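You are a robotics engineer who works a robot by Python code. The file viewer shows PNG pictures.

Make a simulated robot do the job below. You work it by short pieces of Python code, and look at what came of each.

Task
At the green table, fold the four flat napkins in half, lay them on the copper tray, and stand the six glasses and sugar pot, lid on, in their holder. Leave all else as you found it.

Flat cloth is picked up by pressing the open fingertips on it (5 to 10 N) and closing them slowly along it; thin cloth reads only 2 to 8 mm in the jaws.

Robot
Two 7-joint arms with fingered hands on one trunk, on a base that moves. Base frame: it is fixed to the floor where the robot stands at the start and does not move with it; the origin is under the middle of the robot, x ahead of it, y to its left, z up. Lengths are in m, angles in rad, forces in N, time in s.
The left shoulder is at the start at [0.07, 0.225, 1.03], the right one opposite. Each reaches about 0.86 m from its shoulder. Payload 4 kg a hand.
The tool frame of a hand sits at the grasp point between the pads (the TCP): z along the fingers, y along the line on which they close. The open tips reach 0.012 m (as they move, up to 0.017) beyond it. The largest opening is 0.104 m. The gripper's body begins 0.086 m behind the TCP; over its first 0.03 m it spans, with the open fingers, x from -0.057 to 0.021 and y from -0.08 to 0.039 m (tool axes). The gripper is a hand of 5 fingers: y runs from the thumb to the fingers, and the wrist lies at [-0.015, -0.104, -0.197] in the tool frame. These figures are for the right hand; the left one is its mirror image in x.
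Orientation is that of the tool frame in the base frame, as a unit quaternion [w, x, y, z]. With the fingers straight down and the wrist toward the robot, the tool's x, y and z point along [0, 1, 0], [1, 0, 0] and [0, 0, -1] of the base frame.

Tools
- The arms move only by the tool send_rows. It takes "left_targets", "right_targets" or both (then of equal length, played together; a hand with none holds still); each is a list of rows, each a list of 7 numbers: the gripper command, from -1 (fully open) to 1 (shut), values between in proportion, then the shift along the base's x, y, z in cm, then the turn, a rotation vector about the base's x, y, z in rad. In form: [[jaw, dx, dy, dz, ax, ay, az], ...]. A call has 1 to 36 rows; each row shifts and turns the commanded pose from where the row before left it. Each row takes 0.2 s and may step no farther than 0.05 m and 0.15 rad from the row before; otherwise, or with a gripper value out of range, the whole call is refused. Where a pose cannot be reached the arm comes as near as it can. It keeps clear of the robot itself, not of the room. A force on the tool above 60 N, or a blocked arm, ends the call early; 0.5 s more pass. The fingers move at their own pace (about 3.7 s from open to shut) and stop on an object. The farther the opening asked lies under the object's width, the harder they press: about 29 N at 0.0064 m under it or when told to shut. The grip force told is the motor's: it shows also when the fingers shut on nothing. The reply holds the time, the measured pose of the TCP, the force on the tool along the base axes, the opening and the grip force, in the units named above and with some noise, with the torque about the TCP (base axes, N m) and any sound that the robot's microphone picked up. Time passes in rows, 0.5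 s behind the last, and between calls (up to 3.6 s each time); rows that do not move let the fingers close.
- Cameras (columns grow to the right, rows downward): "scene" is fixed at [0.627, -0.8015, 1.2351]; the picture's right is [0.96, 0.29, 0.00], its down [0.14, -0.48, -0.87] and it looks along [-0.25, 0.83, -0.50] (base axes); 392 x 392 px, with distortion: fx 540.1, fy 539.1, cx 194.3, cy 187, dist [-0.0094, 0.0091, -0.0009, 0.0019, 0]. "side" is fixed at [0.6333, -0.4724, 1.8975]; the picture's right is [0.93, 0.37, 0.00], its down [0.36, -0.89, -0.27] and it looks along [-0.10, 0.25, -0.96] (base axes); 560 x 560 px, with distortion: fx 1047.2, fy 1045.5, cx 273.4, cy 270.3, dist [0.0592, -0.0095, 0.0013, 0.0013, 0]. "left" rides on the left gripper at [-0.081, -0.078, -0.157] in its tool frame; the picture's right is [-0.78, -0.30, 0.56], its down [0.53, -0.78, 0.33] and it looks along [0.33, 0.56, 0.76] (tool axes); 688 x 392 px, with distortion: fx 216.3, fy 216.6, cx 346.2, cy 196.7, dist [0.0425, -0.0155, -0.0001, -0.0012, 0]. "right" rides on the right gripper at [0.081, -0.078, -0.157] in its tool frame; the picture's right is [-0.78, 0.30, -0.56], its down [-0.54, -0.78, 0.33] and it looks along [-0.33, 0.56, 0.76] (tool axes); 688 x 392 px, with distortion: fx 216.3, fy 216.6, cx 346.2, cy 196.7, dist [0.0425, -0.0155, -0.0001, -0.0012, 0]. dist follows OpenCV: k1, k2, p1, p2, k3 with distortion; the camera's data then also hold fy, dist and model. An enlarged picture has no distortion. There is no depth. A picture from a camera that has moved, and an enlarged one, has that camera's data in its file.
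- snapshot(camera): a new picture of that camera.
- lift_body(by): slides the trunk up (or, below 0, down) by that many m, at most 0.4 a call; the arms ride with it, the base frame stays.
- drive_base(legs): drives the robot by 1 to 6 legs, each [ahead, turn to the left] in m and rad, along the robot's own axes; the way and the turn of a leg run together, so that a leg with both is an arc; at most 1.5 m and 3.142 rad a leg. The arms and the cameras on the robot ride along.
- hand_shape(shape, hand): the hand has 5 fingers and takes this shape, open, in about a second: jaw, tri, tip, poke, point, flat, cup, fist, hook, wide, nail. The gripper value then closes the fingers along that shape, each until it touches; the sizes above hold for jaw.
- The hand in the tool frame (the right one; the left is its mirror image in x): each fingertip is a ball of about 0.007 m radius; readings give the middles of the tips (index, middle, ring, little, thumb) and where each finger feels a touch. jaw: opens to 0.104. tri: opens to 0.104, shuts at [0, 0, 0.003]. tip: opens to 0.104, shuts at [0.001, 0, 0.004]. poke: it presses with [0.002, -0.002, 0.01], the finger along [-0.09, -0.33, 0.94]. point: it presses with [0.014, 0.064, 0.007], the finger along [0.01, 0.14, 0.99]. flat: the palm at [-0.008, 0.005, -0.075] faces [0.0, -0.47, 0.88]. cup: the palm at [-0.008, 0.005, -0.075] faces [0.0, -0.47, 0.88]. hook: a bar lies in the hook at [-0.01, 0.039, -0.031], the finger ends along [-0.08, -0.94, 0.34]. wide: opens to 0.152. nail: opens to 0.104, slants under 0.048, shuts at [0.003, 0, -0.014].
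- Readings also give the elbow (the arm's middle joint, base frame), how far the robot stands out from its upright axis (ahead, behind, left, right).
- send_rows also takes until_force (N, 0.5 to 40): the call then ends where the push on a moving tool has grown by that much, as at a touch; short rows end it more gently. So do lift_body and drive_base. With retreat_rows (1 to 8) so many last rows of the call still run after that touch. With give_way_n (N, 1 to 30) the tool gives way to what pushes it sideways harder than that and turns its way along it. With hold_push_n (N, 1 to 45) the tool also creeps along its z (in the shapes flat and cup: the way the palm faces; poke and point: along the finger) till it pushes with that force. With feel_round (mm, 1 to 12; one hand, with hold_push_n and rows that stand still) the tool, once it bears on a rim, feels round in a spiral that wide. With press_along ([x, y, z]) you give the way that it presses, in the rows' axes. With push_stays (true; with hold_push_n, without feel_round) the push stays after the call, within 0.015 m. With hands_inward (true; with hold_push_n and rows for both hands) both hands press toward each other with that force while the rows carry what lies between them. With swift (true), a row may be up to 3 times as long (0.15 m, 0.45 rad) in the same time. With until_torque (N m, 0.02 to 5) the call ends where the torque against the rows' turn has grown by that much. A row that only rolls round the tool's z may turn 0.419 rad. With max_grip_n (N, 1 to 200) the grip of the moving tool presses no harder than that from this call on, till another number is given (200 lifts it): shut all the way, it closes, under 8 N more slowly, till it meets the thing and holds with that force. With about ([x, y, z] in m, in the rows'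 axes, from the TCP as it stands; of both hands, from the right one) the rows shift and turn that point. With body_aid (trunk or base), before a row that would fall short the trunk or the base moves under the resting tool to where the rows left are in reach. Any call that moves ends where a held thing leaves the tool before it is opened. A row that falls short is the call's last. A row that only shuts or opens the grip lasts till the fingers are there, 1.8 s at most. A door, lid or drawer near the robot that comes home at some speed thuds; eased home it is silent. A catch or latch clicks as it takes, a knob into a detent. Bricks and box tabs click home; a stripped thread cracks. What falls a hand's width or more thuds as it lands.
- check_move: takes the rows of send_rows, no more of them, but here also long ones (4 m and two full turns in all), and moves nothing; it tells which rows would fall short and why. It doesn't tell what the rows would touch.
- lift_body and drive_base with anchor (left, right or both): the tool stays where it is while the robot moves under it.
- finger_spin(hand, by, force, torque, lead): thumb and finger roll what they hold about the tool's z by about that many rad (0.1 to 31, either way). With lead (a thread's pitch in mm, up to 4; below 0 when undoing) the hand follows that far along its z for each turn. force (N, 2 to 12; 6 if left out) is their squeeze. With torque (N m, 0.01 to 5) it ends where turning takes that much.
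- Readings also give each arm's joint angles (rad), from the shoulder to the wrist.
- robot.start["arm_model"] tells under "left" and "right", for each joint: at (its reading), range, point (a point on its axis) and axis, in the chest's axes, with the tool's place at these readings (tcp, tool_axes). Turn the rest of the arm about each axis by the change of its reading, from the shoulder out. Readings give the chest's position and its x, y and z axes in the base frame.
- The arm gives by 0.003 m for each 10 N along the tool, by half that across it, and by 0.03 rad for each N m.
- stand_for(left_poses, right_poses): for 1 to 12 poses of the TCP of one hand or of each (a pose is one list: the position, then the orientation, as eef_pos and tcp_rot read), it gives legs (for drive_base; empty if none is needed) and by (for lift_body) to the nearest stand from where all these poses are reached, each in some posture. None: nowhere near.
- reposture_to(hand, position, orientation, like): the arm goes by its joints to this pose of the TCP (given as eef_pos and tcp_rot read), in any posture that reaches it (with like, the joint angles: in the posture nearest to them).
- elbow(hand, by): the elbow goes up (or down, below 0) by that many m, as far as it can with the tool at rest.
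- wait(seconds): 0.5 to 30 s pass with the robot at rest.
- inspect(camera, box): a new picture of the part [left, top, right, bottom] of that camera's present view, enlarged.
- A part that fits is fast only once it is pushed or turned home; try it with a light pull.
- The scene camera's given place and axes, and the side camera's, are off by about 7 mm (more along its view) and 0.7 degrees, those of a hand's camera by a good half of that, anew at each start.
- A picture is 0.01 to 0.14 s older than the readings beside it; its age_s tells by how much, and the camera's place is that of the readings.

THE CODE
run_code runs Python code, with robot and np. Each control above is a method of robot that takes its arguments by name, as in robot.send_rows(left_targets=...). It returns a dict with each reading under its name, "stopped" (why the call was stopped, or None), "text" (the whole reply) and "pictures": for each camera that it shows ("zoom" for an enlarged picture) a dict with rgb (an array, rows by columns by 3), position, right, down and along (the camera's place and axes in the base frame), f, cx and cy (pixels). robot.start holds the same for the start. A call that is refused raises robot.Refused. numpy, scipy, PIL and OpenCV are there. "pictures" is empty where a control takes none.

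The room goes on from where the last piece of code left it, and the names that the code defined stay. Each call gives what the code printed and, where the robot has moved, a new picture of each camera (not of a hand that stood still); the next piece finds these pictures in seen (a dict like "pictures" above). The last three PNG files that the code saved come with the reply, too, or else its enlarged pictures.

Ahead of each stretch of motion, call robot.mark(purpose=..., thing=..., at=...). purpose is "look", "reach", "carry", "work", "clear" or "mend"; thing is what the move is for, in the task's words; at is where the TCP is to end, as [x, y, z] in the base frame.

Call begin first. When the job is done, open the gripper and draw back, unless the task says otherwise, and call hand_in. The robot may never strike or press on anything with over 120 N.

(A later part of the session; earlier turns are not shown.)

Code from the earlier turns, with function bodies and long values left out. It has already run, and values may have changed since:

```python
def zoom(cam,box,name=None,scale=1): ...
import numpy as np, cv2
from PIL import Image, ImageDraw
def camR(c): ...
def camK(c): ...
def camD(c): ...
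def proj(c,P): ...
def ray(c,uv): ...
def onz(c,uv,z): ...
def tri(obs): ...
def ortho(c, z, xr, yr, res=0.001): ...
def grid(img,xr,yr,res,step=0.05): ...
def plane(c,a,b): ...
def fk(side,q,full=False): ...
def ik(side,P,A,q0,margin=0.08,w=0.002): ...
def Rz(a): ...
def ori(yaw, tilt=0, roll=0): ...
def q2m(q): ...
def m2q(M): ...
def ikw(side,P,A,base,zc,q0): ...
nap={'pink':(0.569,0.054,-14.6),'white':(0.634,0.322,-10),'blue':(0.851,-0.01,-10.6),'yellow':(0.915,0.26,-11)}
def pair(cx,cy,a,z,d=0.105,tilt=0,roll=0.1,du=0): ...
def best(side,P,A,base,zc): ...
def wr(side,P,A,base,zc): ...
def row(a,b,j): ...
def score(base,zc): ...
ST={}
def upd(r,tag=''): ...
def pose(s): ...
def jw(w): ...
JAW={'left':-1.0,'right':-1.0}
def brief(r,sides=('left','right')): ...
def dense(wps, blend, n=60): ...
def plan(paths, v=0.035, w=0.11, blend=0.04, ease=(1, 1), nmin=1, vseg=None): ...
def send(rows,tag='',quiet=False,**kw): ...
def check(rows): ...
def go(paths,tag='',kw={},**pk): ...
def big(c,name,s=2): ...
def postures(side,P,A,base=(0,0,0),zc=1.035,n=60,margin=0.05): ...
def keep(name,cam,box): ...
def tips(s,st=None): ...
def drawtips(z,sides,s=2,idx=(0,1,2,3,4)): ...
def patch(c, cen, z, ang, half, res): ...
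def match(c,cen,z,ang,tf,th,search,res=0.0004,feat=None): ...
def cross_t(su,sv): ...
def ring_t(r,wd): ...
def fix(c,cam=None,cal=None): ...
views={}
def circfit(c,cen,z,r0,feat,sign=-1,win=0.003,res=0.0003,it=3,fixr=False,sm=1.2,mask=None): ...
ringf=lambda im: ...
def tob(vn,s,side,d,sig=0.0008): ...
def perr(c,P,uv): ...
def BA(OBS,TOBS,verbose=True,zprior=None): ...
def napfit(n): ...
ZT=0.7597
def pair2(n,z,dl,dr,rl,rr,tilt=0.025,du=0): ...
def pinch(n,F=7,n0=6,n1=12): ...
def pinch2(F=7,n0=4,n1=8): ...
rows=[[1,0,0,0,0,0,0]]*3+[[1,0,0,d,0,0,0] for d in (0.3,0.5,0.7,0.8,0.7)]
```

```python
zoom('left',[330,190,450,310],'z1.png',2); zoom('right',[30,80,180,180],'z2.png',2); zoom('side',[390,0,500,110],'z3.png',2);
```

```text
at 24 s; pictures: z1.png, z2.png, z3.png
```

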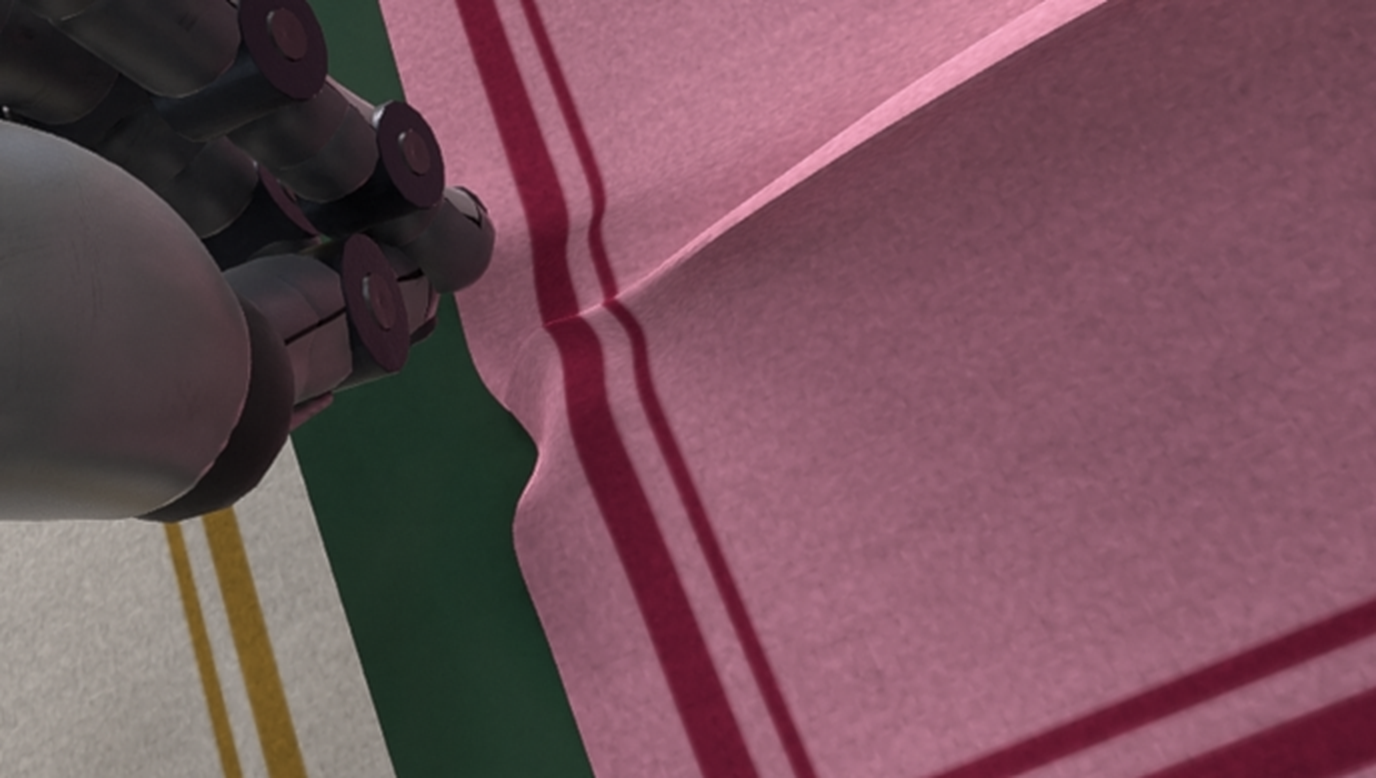

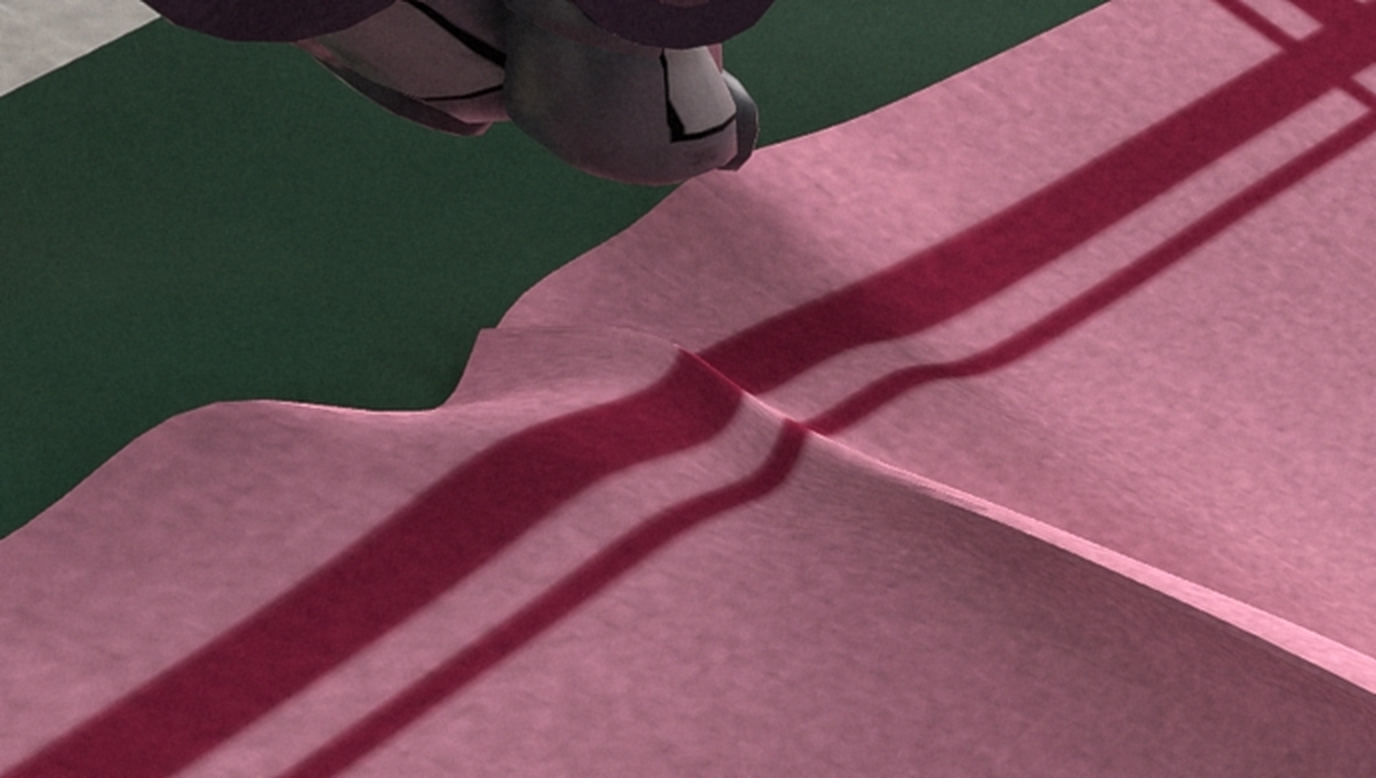

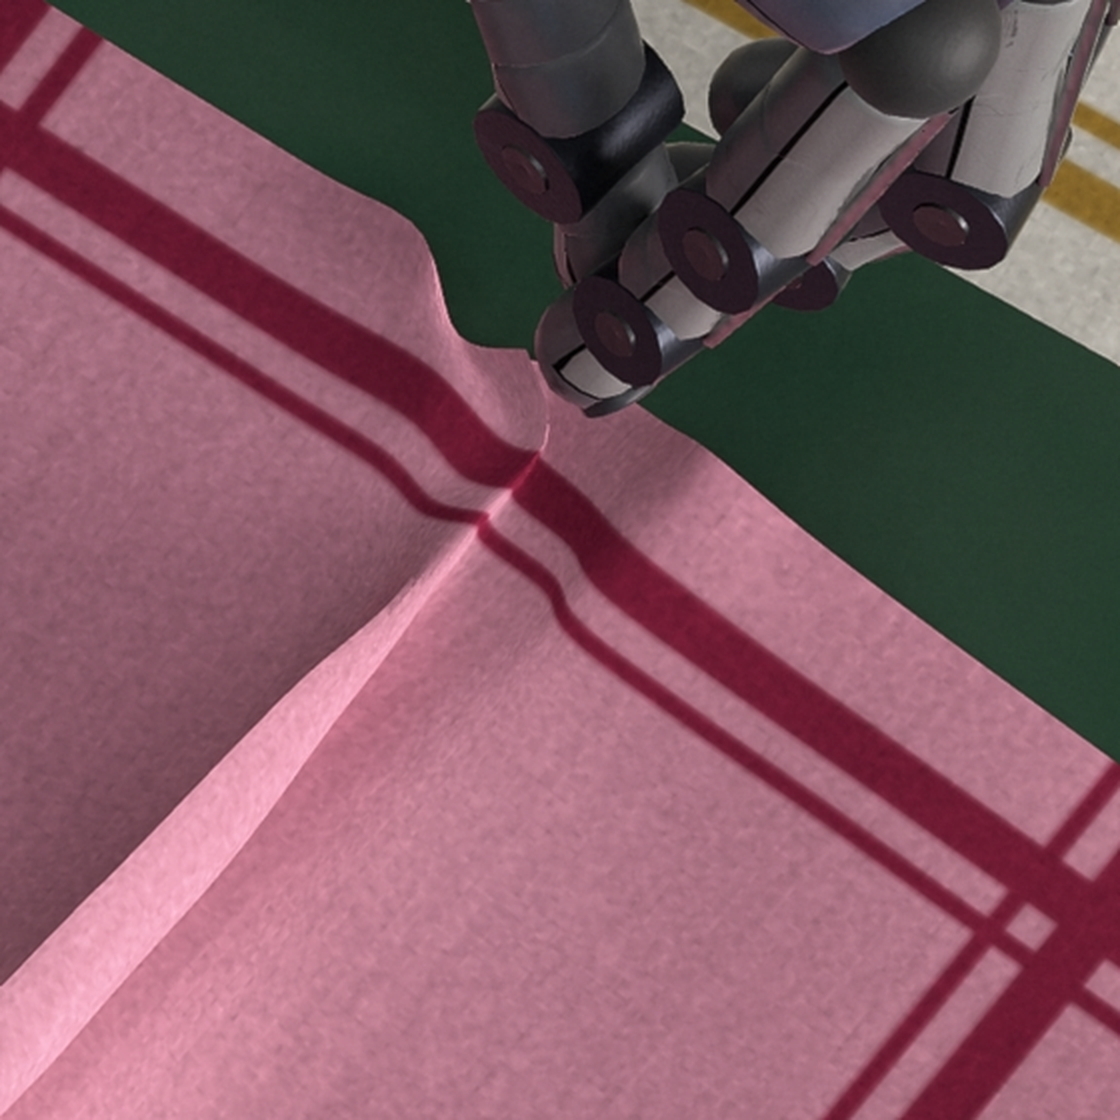

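```python
def fz(cam,box,name=None,s=2):
    z=dict(zoom(cam,box,name,s)); z['cam']=cam; return fix(z)
def px(u,v,s=2): return (u/s-0.5+0.5/s,v/s-0.5+0.5/s)
a=fz('left',[330,190,450,310]); b=fz('right',[30,80,180,180]); c=fz('side',[390,0,500,110])
def uvw(P,n='pink'):
    cx,cy,an=nap[n] if isinstance(n,str) else n; an=np.radians(an); d=np.atleast_2d(P)-[cx,cy,ZT]; return np.round(d@Rz(an),4)
P,e=tri([(a,px(612,298)),(b,px(797,425)),(c,px(483,518))]); print(uvw(P),e)
P,e=tri([(a,px(548,323)),(b,px(680,349)),(c,px(540,455))]); print(uvw(P),e)
P,e=tri([(a,px(518,520)),(b,px(200,403)),(c,px(412,218))]); print('bump',uvw(P),e)
# ridge crest: side-camera rays against the plane of the crest line in the right camera
n,d=plane(b,px(900,480),px(1370,690))
for uv in [(400,600),(330,680),(200,820),(60,990)]:
    rr=ray(c,[px(*uv)])[0]; print(uvw(c['position']+rr*(d-n@c['position'])/(n@rr)))
n,d=plane(a,px(700,245),px(1100,0))
for uv in [(400,600),(330,680),(200,820),(60,990)]:
    rr=ray(c,[px(*uv)])[0]; print(uvw(c['position']+rr*(d-n@c['position'])/(n@rr)))
sd=fz('side',[250,0,540,260],'z1.png',2)
print(uvw(pose('left')[0]),uvw(pose('right')[0]))
```

```text
[[0.0041 0.0913 0.0024]] [0.0002491275515792941, 0.00031071156333311857, 0.0005552091783321404]
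[[0.005  0.1019 0.0031]] [0.0002688381236888082, 8.088748887280139e-05, 0.00032504523243089776]
bump [[-0.0225  0.1135  0.0107]] [0.00034288942362499937, 0.0008237137023017221, 0.0009957537054405344]
[[0.0029 0.0757 0.0062]]
[[0.0027 0.0608 0.0097]]
[[0.0018 0.034  0.0171]]
[[0.0019 0.0047 0.0229]]
[[0.003  0.0753 0.0069]]
[[0.0027 0.0607 0.0098]]
[[0.0017 0.0344 0.0162]]
[[0.0016 0.0056 0.0209]]
[[0.0029 0.1094 0.04  ]] [[ 0.0023 -0.0933  0.0404]]
at 24 s; pictures: z1.png
```

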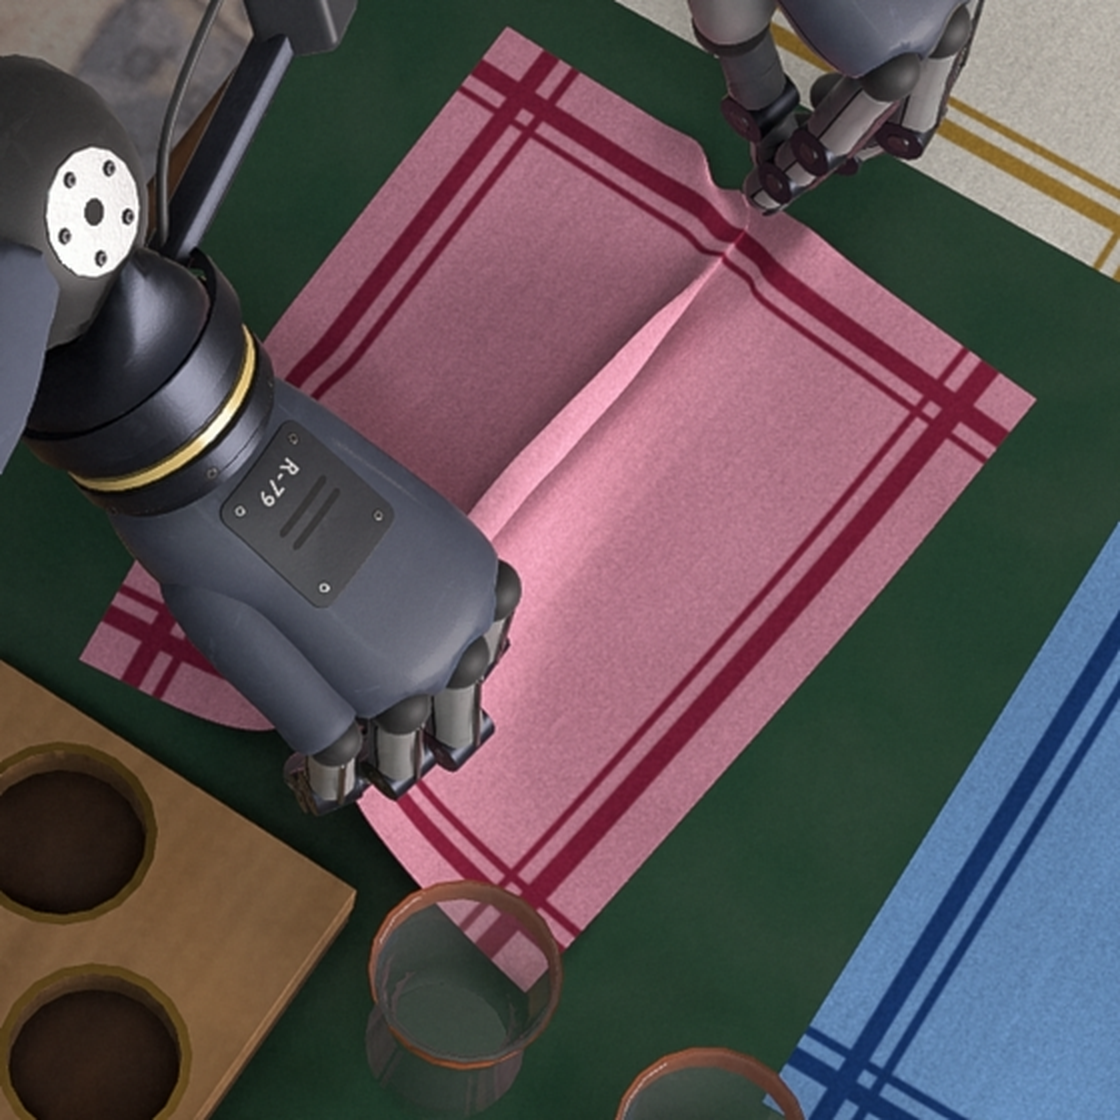

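```python
jo=jw(0.055)
pl1=pair(*nap['pink'],ZT+0.036,d=0.096,roll=0.04,tilt=0.02,du=0.003)['left']; pl2=pair(*nap['pink'],ZT+0.016,d=0.086,roll=0.02,tilt=0.02,du=0.003)['left']
pr=(pose('right')[0]+[0,0,0.002],pair(*nap['pink'],0,roll=0.2,tilt=0.025)['right'][1])
robot.mark(purpose='mend',thing='pink napkin',at=[float(x) for x in pl2[0]])
rows=plan({'left':[pl1+(jo,),pl2+(jo,)],'right':[pr+(1,),pr+(1,)]},v=0.005,w=0.03,blend=0.008,nmin=12)
for x in rows['left_targets']: x[0]=jo
print(len(rows['left_targets']),check(rows))
r=send(rows,'regrip')
print(uvw(pose('left')[0]),uvw(tips('left')))
zoom('right',[0,30,400,330],'z1.png',2);
```

```text
12 True
t 26.8 stopped: None
  left [0.5953, 0.1292, 0.7763] [0.015, 0.792, 0.611, -0.003] F [-0.1, 1.1, -1.3] w 0.0552 g 0.0
  right [0.549, -0.0443, 0.8017] [-0.05, 0.788, 0.607, 0.086] F [-2.2, 0.5, 0.9] w 0.001 g 28.9
  > left joints allow a turn about the tool's z of: [3.142, -2.618]
  > right joints allow a turn about the tool's z of: [1.571, -1.222]
  > robot x, y, heading: [0.0008, -0.0002, 0.002]
[[0.0032 0.0863 0.0166]] [[ 0.0373  0.0791  0.014 ]
 [ 0.0387  0.0977  0.0128]
 [ 0.0386  0.1138  0.0164]
 [ 0.0402  0.1294  0.0285]
 [-0.0324  0.0859  0.0132]]
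at 27 s; pictures: scene, right, left, side, z1.png
```

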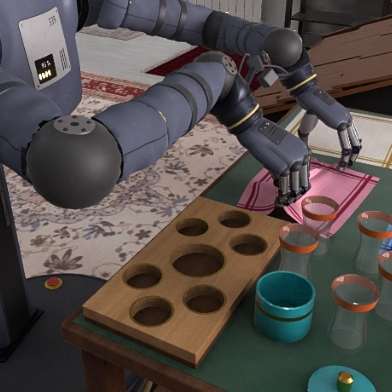

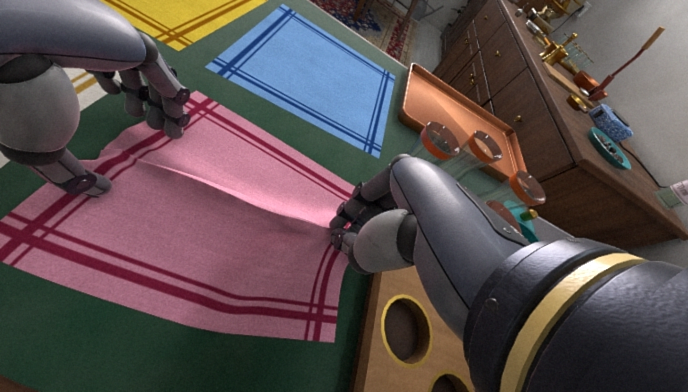

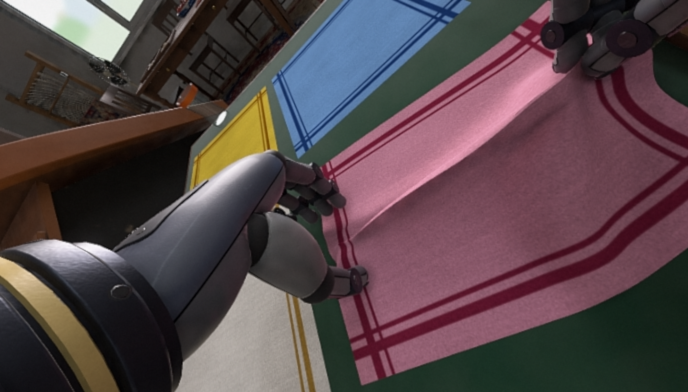

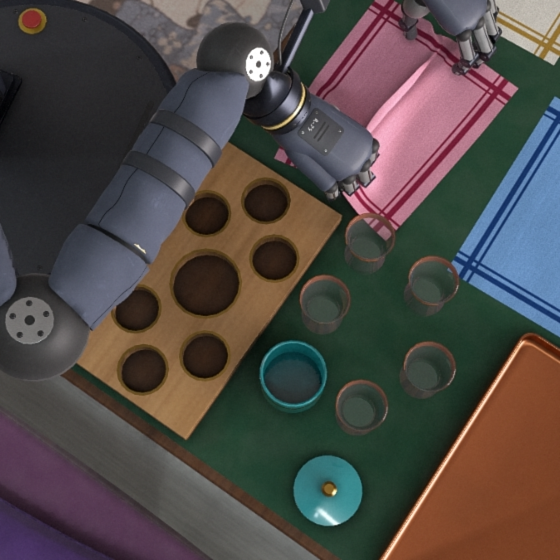

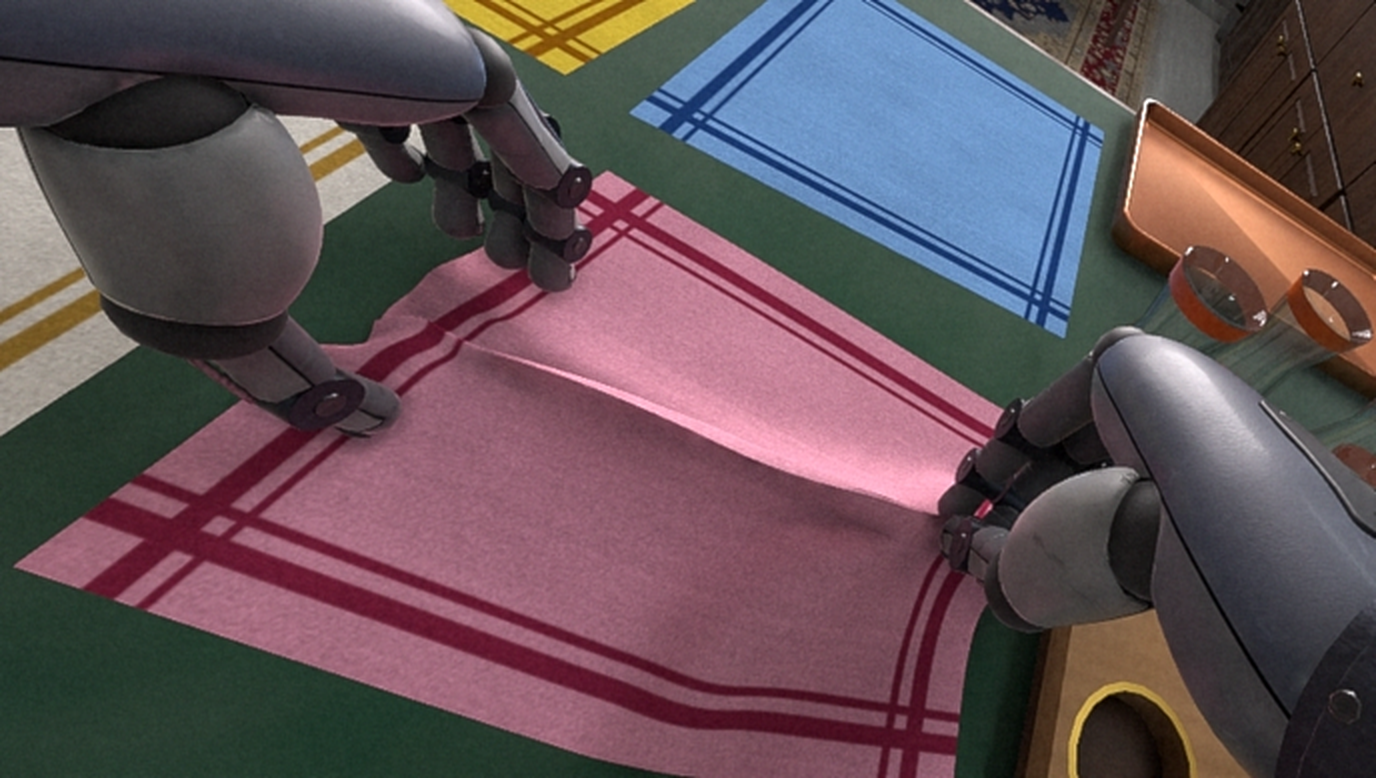

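```python
robot.mark(purpose='mend',thing='pink napkin',at=[float(x) for x in pose('left')[0]-[0,0,0.004]])
js=[jo]*6+list(np.linspace(jo,jw(0.025),8)[1:])
r=send({'left_targets':[[float(j),0,0,0,0,0,0] for j in js]},'pinchL1',hold_push_n=6)
print(ST['left_fingertips'])
zoom('right',[20,60,220,200],'z1.png',2); zoom('left',[300,170,440,300],'z2.png',2);
```

```text
t 29.2 stopped: stopped in row 8 (left hand): the held thing left the tool; the commanded pose is now the measured one
  left [0.5973, 0.1277, 0.7724] [0.016, 0.792, 0.611, -0.003] F [0.2, 0.7, 2.6] w 0.0451 g 0.0
  > left_mean force: [-1.07, 0.85, 3.82]
  > right_mean force: [-1.96, 0.43, 0.8]
  > left joints allow a turn about the tool's z of: [3.142, -2.618]
  > robot x, y, heading: [0.0008, -0.0002, 0.002]
  > stopped in row 8 (left hand): the held thing left the tool; the commanded pose is now the measured one
[[-0.0058, 0.0315, 0.0043], [0.0121, 0.0316, 0.0035], [0.0269, 0.0306, -0.0009], [0.0429, 0.0334, -0.0125], [-0.0001, -0.0297, 0.003]]
at 30 s; pictures: scene, left, side, z1.png, z2.png
```

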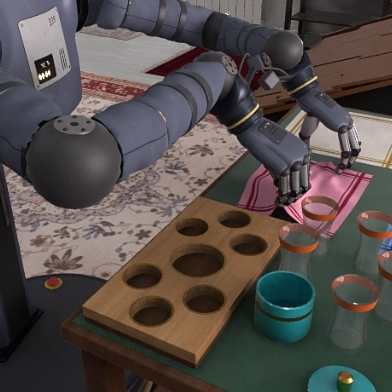

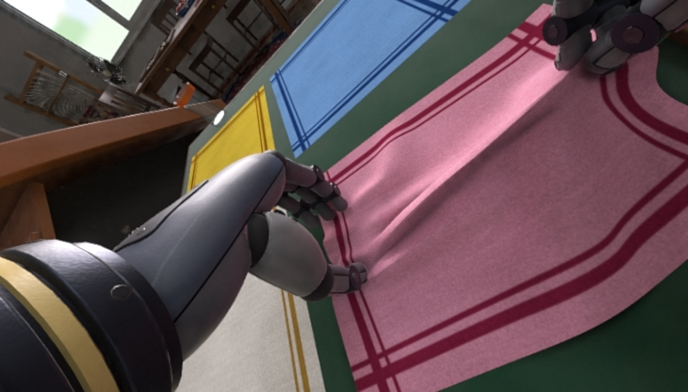

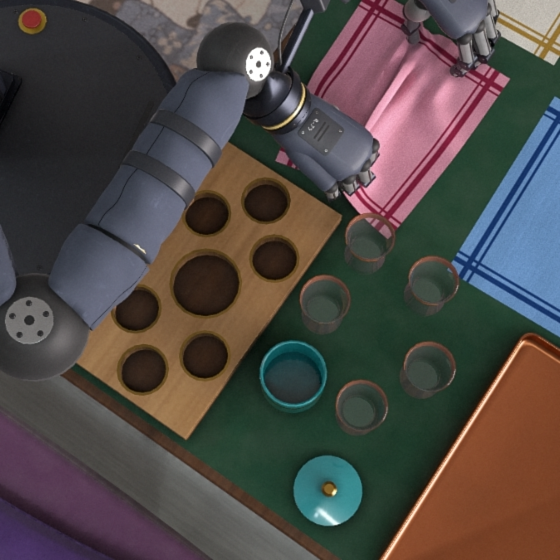

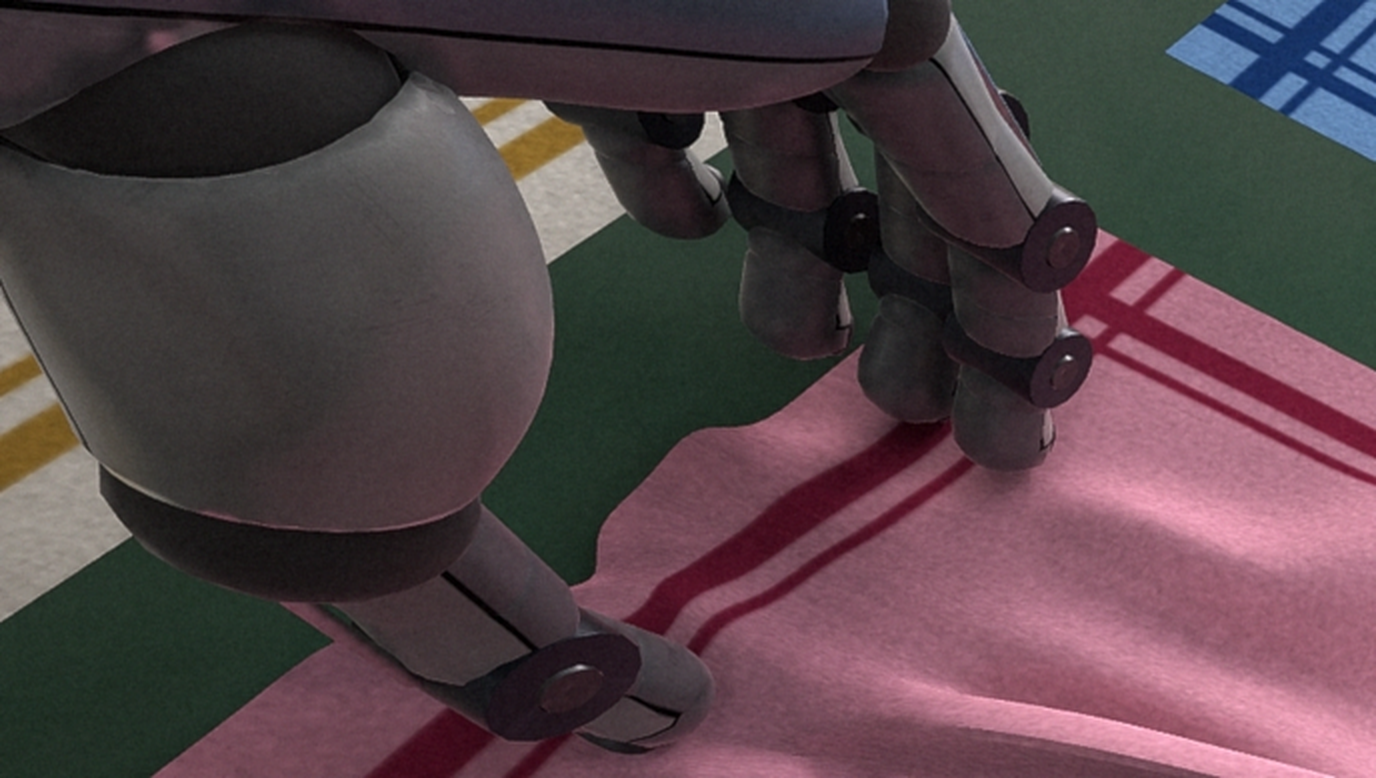

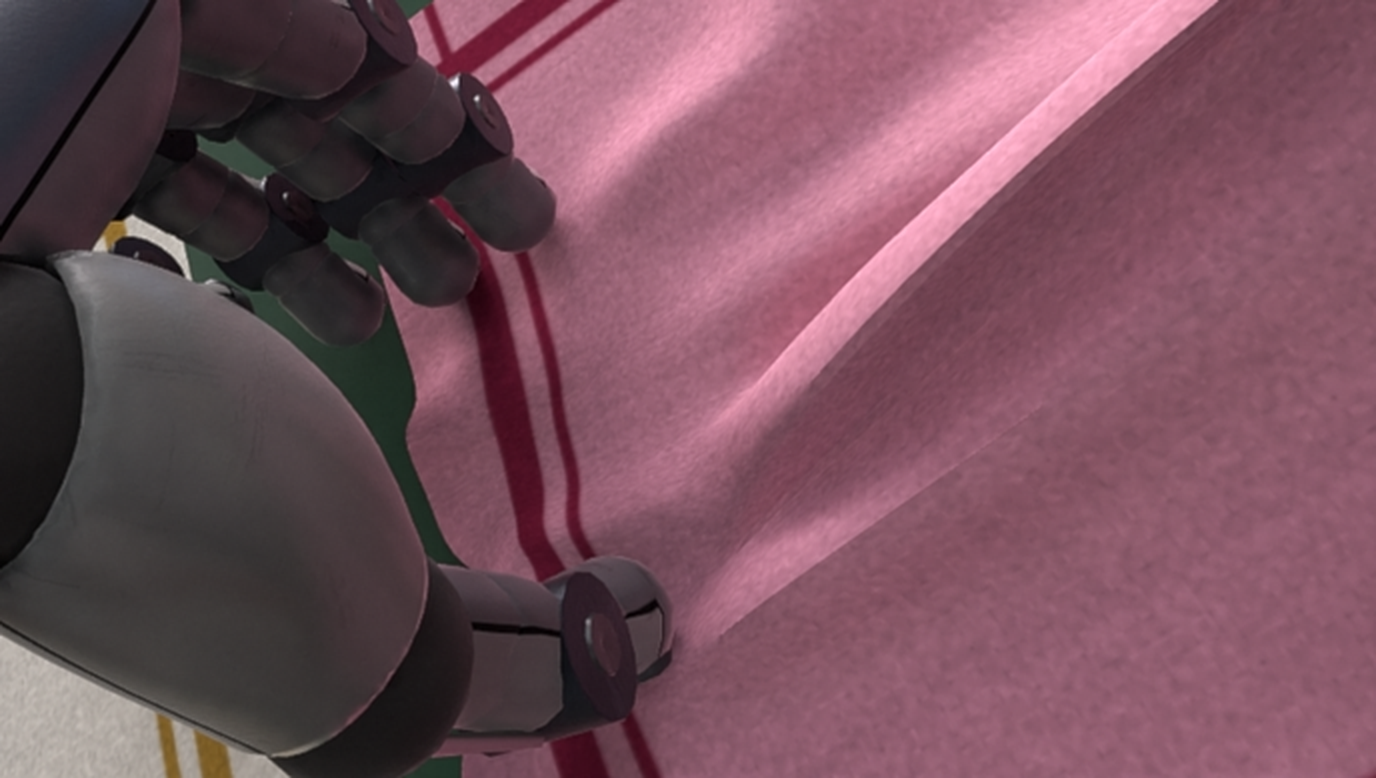

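```python
cl=fix(dict(seen['left'],cam='left')); cr=fix(dict(robot.snapshot(camera='right')['pictures']['right'],cam='right')); cs=fix(dict(seen['side'],cam='side'))
def napview(cs_,n,half=0.16,res=0.0006,z=None):
    cx,cy,an=nap[n] if isinstance(n,str) else n; out=[]
    for c in cs_:
        img=patch(c,(cx,cy),z or ZT,np.radians(an),half,res)[0][::-1,::-1].copy(); im=Image.fromarray(img); d=ImageDraw.Draw(im,'RGBA')
        for t in np.arange(-0.15,0.151,0.05):
            p=(half-t)/res; d.line([(0,p),(im.width,p)],fill=(255,255,255,80)); d.line([(p,0),(p,im.height)],fill=(255,255,255,80)); d.text((2,p),'%.2f'%t,fill=(255,255,0,255)); d.text((p+2,2),'%.2f'%t,fill=(255,255,0,255))
        out.append(np.array(im))
    return Image.fromarray(np.hstack(out))
napview([cs,cl,cr],'pink').save('z1.png'); print(uvw(tips('left')))
```

```text
[[ 0.0371  0.0795  0.0092]
 [ 0.0372  0.0974  0.0096]
 [ 0.0361  0.1123  0.0136]
 [ 0.0386  0.1285  0.0249]
 [-0.0241  0.0852  0.0091]]
at 30 s; pictures: z1.png
```

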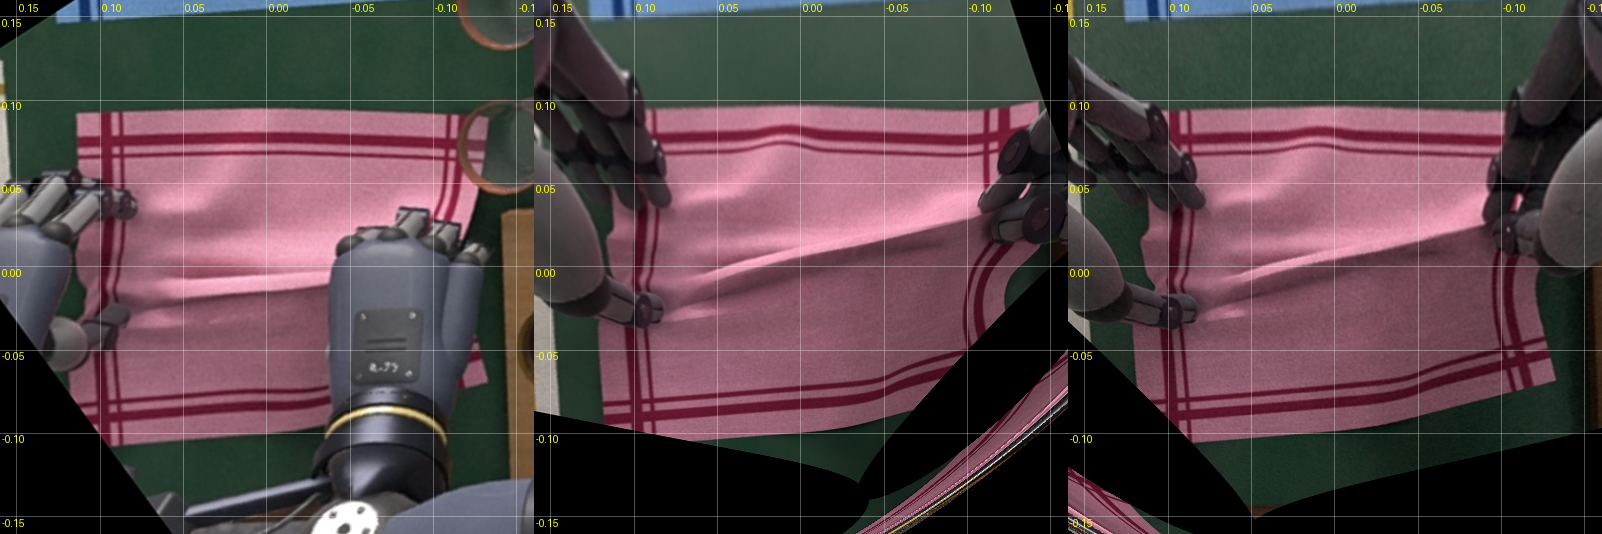

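```python
pl1=pair(*nap['pink'],ZT+0.019,d=0.086,roll=0.02,tilt=0.02,du=0.0)['left']; pl2=pair(*nap['pink'],ZT+0.019,d=0.086,roll=0.02,tilt=0.02,du=-0.012)['left']; pl3=pair(*nap['pink'],ZT+0.015,d=0.086,roll=0.02,tilt=0.02,du=-0.014)['left']
robot.mark(purpose='mend',thing='pink napkin',at=[float(x) for x in pl3[0]])
j5=jw(0.05); JAW['left']=jw(0.045)
r=go({'left':[pl1+(j5,),pl2+(j5,),pl3+(j5,)]},'recentre',v=0.006,blend=0.003)
js=[j5]*4+[1.0]*4
r=send({'left_targets':[[float(j),0,0,0,0,0,0] for j in js]},'pinchL2',hold_push_n=5)
print(ST['left_fingertips'])
zoom('right',[20,60,220,200],'z1.png',2); zoom('left',[300,170,440,300],'z2.png',2);
```

```text
t 31.6 stopped: None
  left [0.5778, 0.134, 0.773] [0.015, 0.792, 0.611, -0.003] F [-1.3, -0.4, -1.3] w 0.0497 g 0.2
  > left joints allow a turn about the tool's z of: [3.316, -2.443]
  > robot x, y, heading: [0.0008, -0.0002, 0.002]
  err left [-0.8  0.8 -1.7] [-0.003  0.001 -0.001]
t 35.8 stopped: None
  left [0.5779, 0.1341, 0.771] [0.015, 0.792, 0.611, -0.001] F [-1.4, 0.4, 5.5] w 0.0 g 29.3
  > left_mean force: [-2.44, 0.24, 4.77]
  > right_mean force: [-1.45, 1.14, 0.74]
  > left joints allow a turn about the tool's z of: [3.316, -2.443]
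  > robot x, y, heading: [0.0008, -0.0002, 0.002]
[[-0.0055, -0.0006, 0.0029], [0.0104, -0.0031, 0.003], [0.0281, 0.0003, 0.0002], [0.0425, 0.0017, -0.012], [-0.001, -0.0116, 0.0016]]
at 36 s; pictures: scene, left, side, z1.png, z2.png
```

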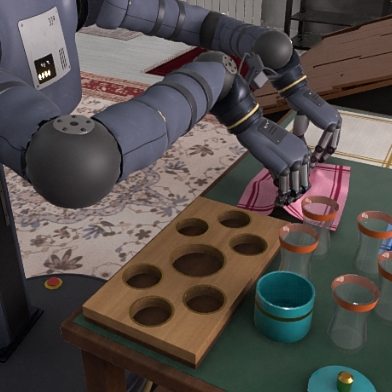

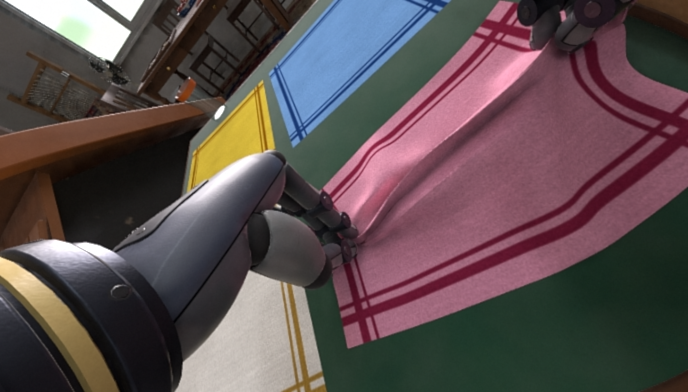

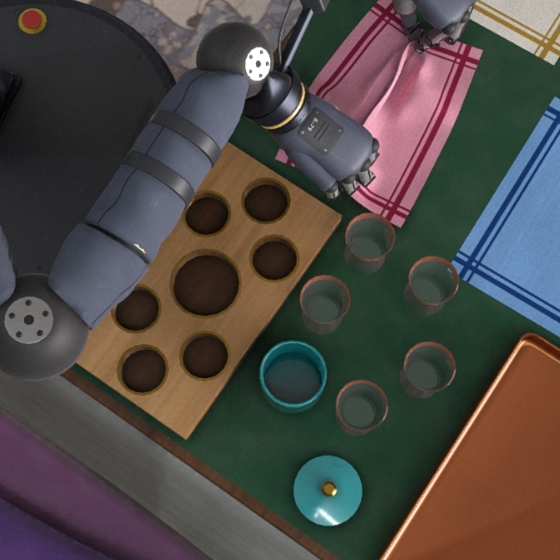

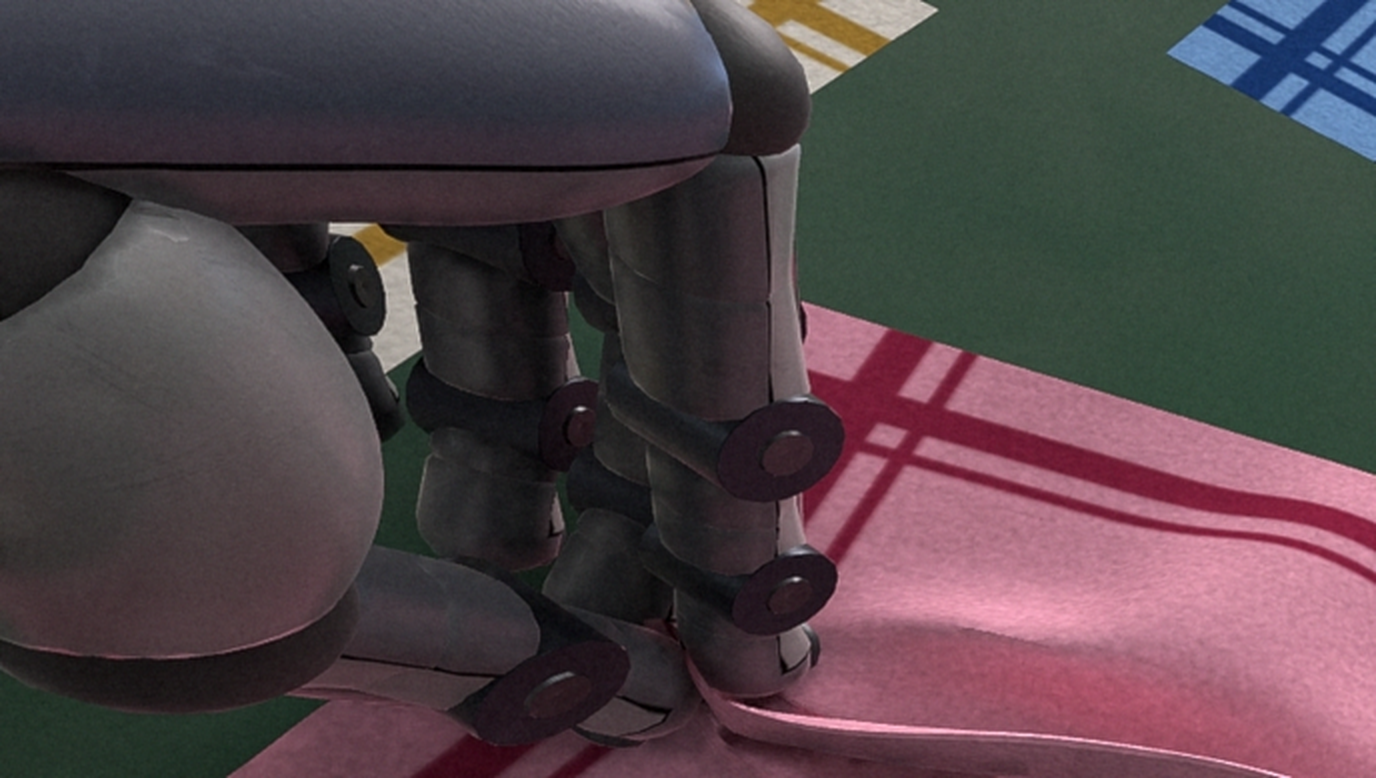

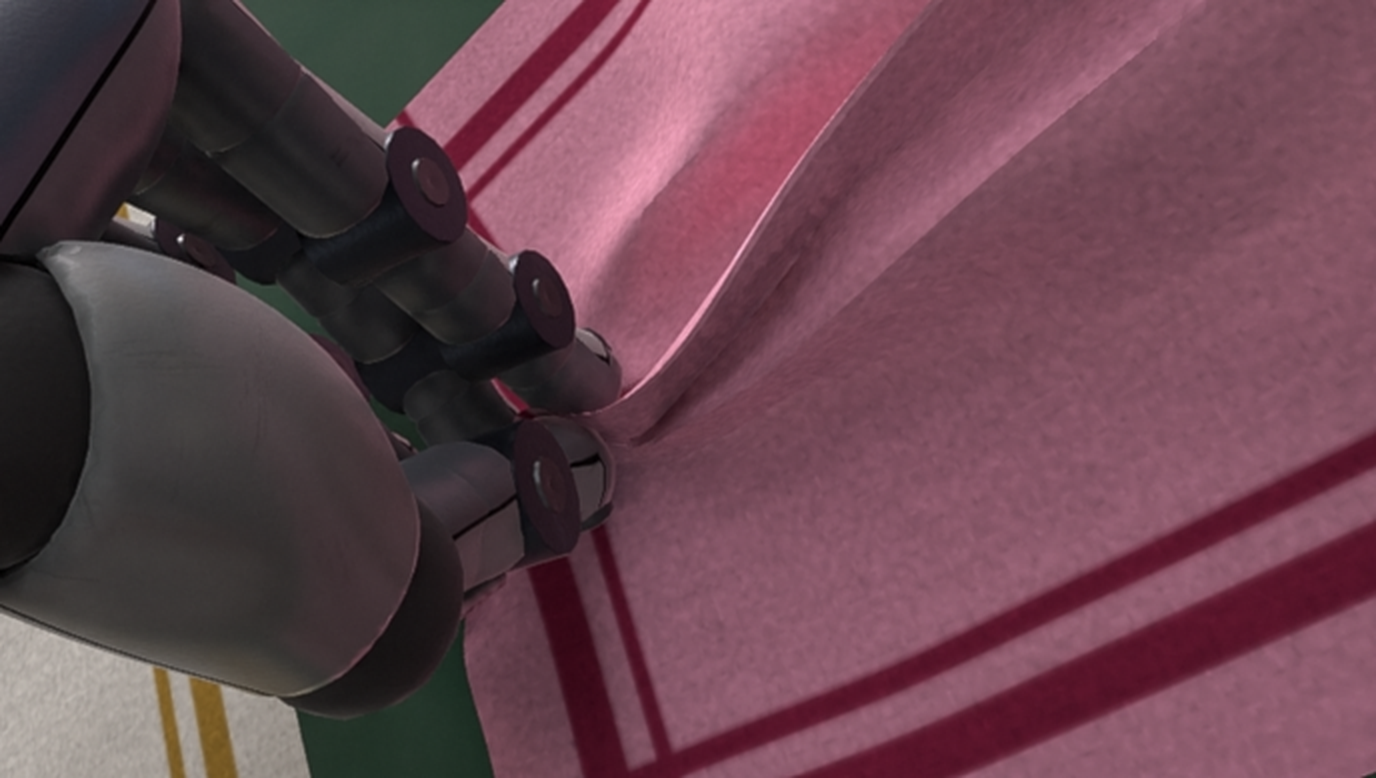

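```python
cl=fix(dict(seen['left'],cam='left')); cs=fix(dict(seen['side'],cam='side'))
napview([cs,cl],'pink').save('z0.png')
def lp(z,dul,dur,dl,dr,rl,rr,tilt=0.025):
    return {'left':pair(*nap['pink'],z[0],d=dl,roll=rl,tilt=tilt,du=dul)['left'],'right':pair(*nap['pink'],z[1],d=dr,roll=rr,tilt=tilt,du=dur)['right']}
a=lp((0.80,0.815),-0.014,-0.004,0.087,0.093,0.10,0.2); b=lp((0.86,0.86),-0.016,-0.018,0.089,0.093,0.16,0.17); c=lp((0.93,0.93),-0.02,-0.025,0.090,0.093,0.16,0.16)
robot.mark(purpose='work',thing='pink napkin',at=[float(x) for x in c['right'][0]])
r=go({s:[a[s]+(1,),b[s]+(1,),c[s]+(1,)] for s in a},'lift',v=0.012,w=0.06,blend=0.02)
zoom('scene',[210,60,392,252],'z2.png',2.5);
```

```text
t 39.3 stopped: None
  left [0.5739, 0.1382, 0.9276] [0.059, 0.789, 0.609, -0.056] F [-0.4, -0.5, 0.4] w 0.0 g 28.6
  right [0.5233, -0.0369, 0.9297] [-0.041, 0.789, 0.609, 0.074] F [-0.2, 0.7, -1.0] w 0.001 g 29.5
  > left joints allow a turn about the tool's z of: [2.443, -2.793]
  > right joints allow a turn about the tool's z of: [2.094, -4.189]
  > robot x, y, heading: [0.0008, -0.0002, 0.002]
  err left [ 0.1 -0.4 -2.4] [-0.001  0.     0.002]
  err right [ 0.6  0.3 -0.3] [ 0.007 -0.002 -0.002]
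at 40 s; pictures: scene, right, left, side, z0.png, z2.png
```

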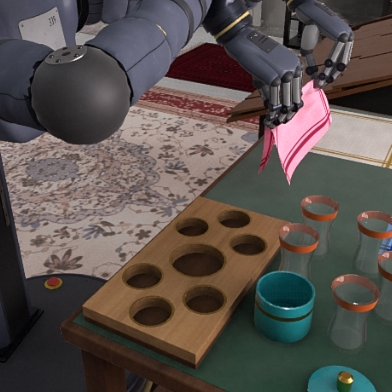

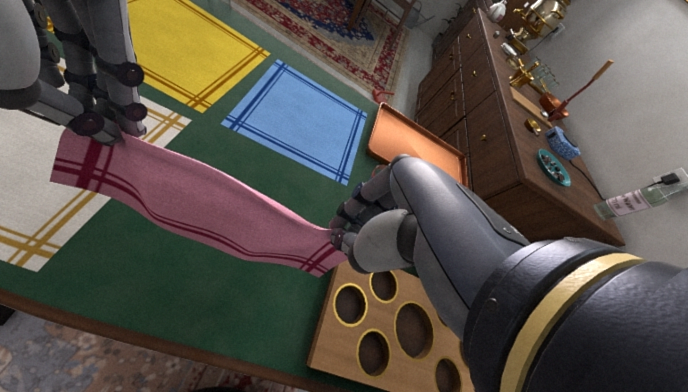

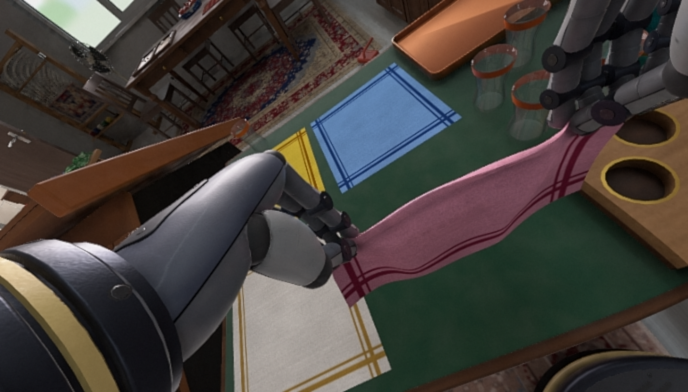

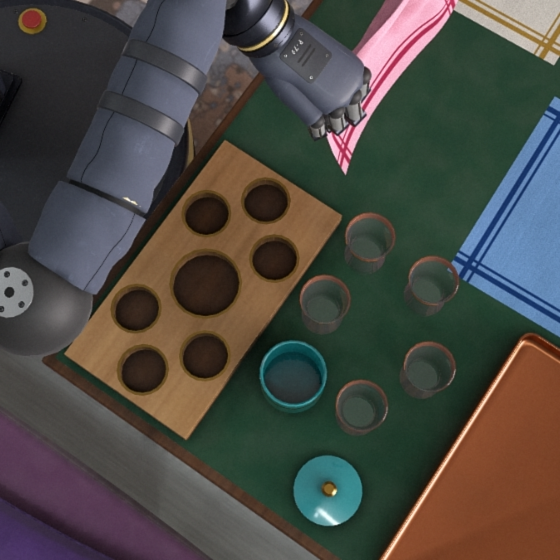

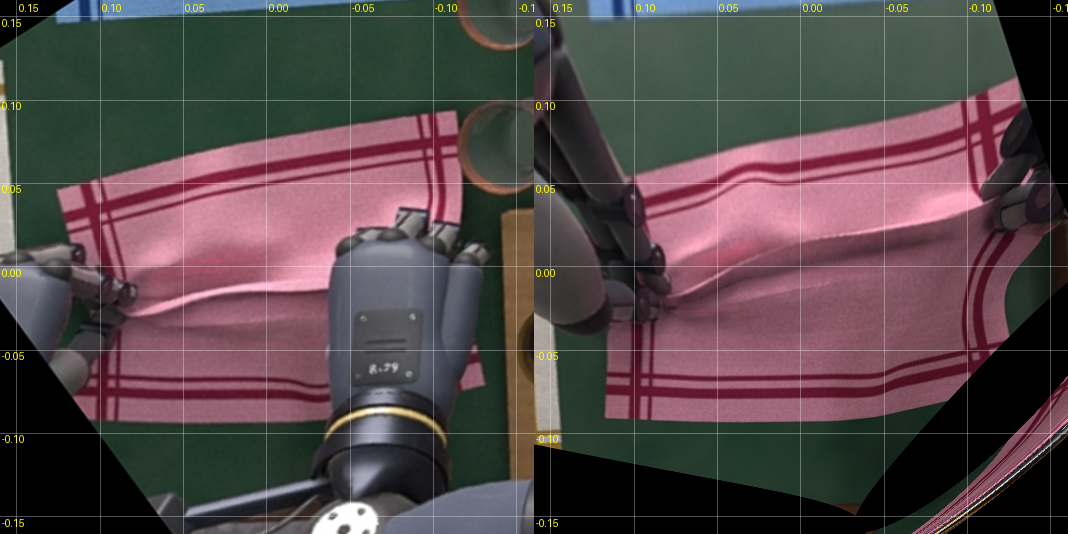

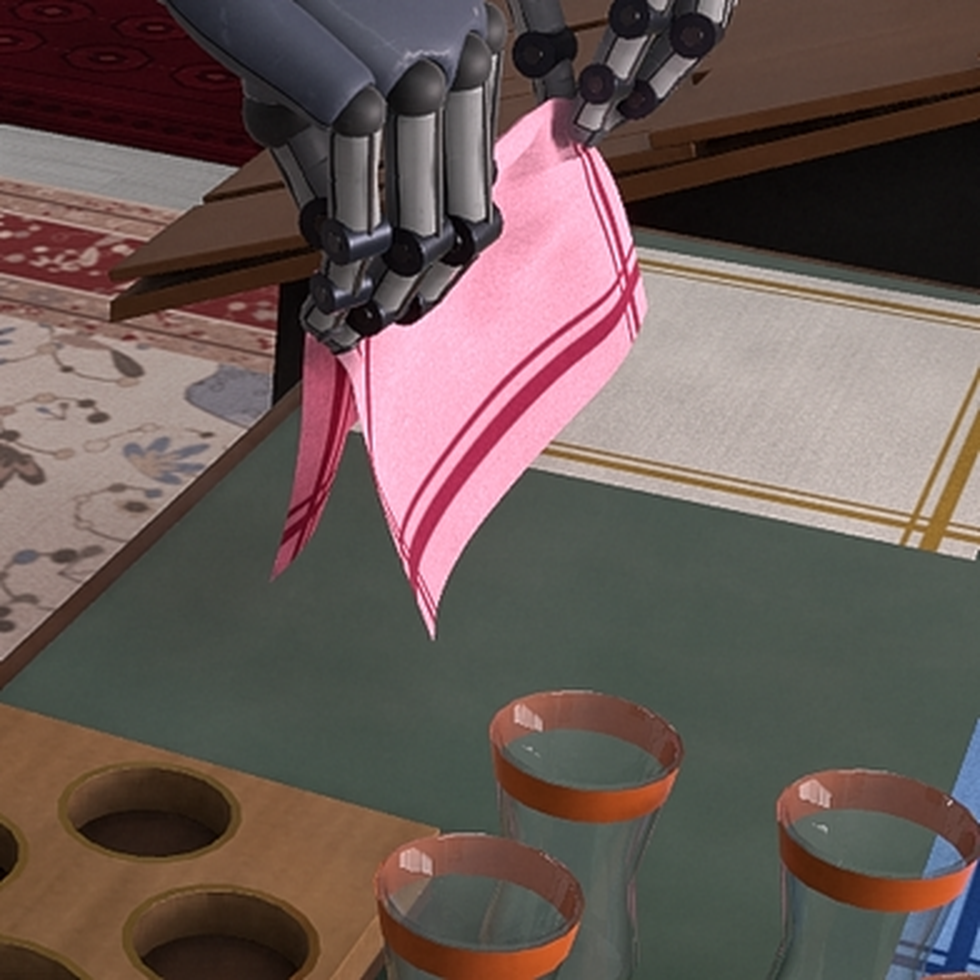

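```python
cl=fix(dict(seen['left'],cam='left')); cr=fix(dict(seen['right'],cam='right')); cs=fix(dict(seen['side'],cam='side')); zc=fz('scene',[210,60,392,252])
print('far right',uvw(tri([(zc,px(434,640,2.5)),(cs,(345,174))])[0]))
P,e=tri([(zc,px(272,580,2.5)),(cl,(578,194)),(cr,(318,277))]); print('near right',uvw(P),e)
P,e=tri([(cl,(353,308)),(cr,(51,182))]); print('near left',uvw(P),e)
print(uvw(pose('left')[0]),uvw(pose('right')[0]))
V={k:fix(v) for k,v in views.items()}
TR=(0.862,-0.32,-12.0)
napview([V['left0'],V['r0_gl'],V['side0']],TR,half=0.18,res=0.0007,z=0.78).save('z1.png')
napview([V['left0'],V['r0_gl'],cl],TR,half=0.18,res=0.0007,z=0.761).save('z2.png')
```

```text
far right [[ 0.018  -0.1227  0.0726]]
near right [[-0.0407 -0.112   0.0712]] [0.000761369169910736, 0.002174024376489066, 0.0018181509222347843]
near left [[-0.0651  0.1223  0.112 ]] [0.0005380780184756467, 0.0005380780184757105]
[[-0.0198  0.0896  0.1679]] [[-0.0245 -0.0926  0.17  ]]
at 40 s; pictures: z1.png, z2.png
```

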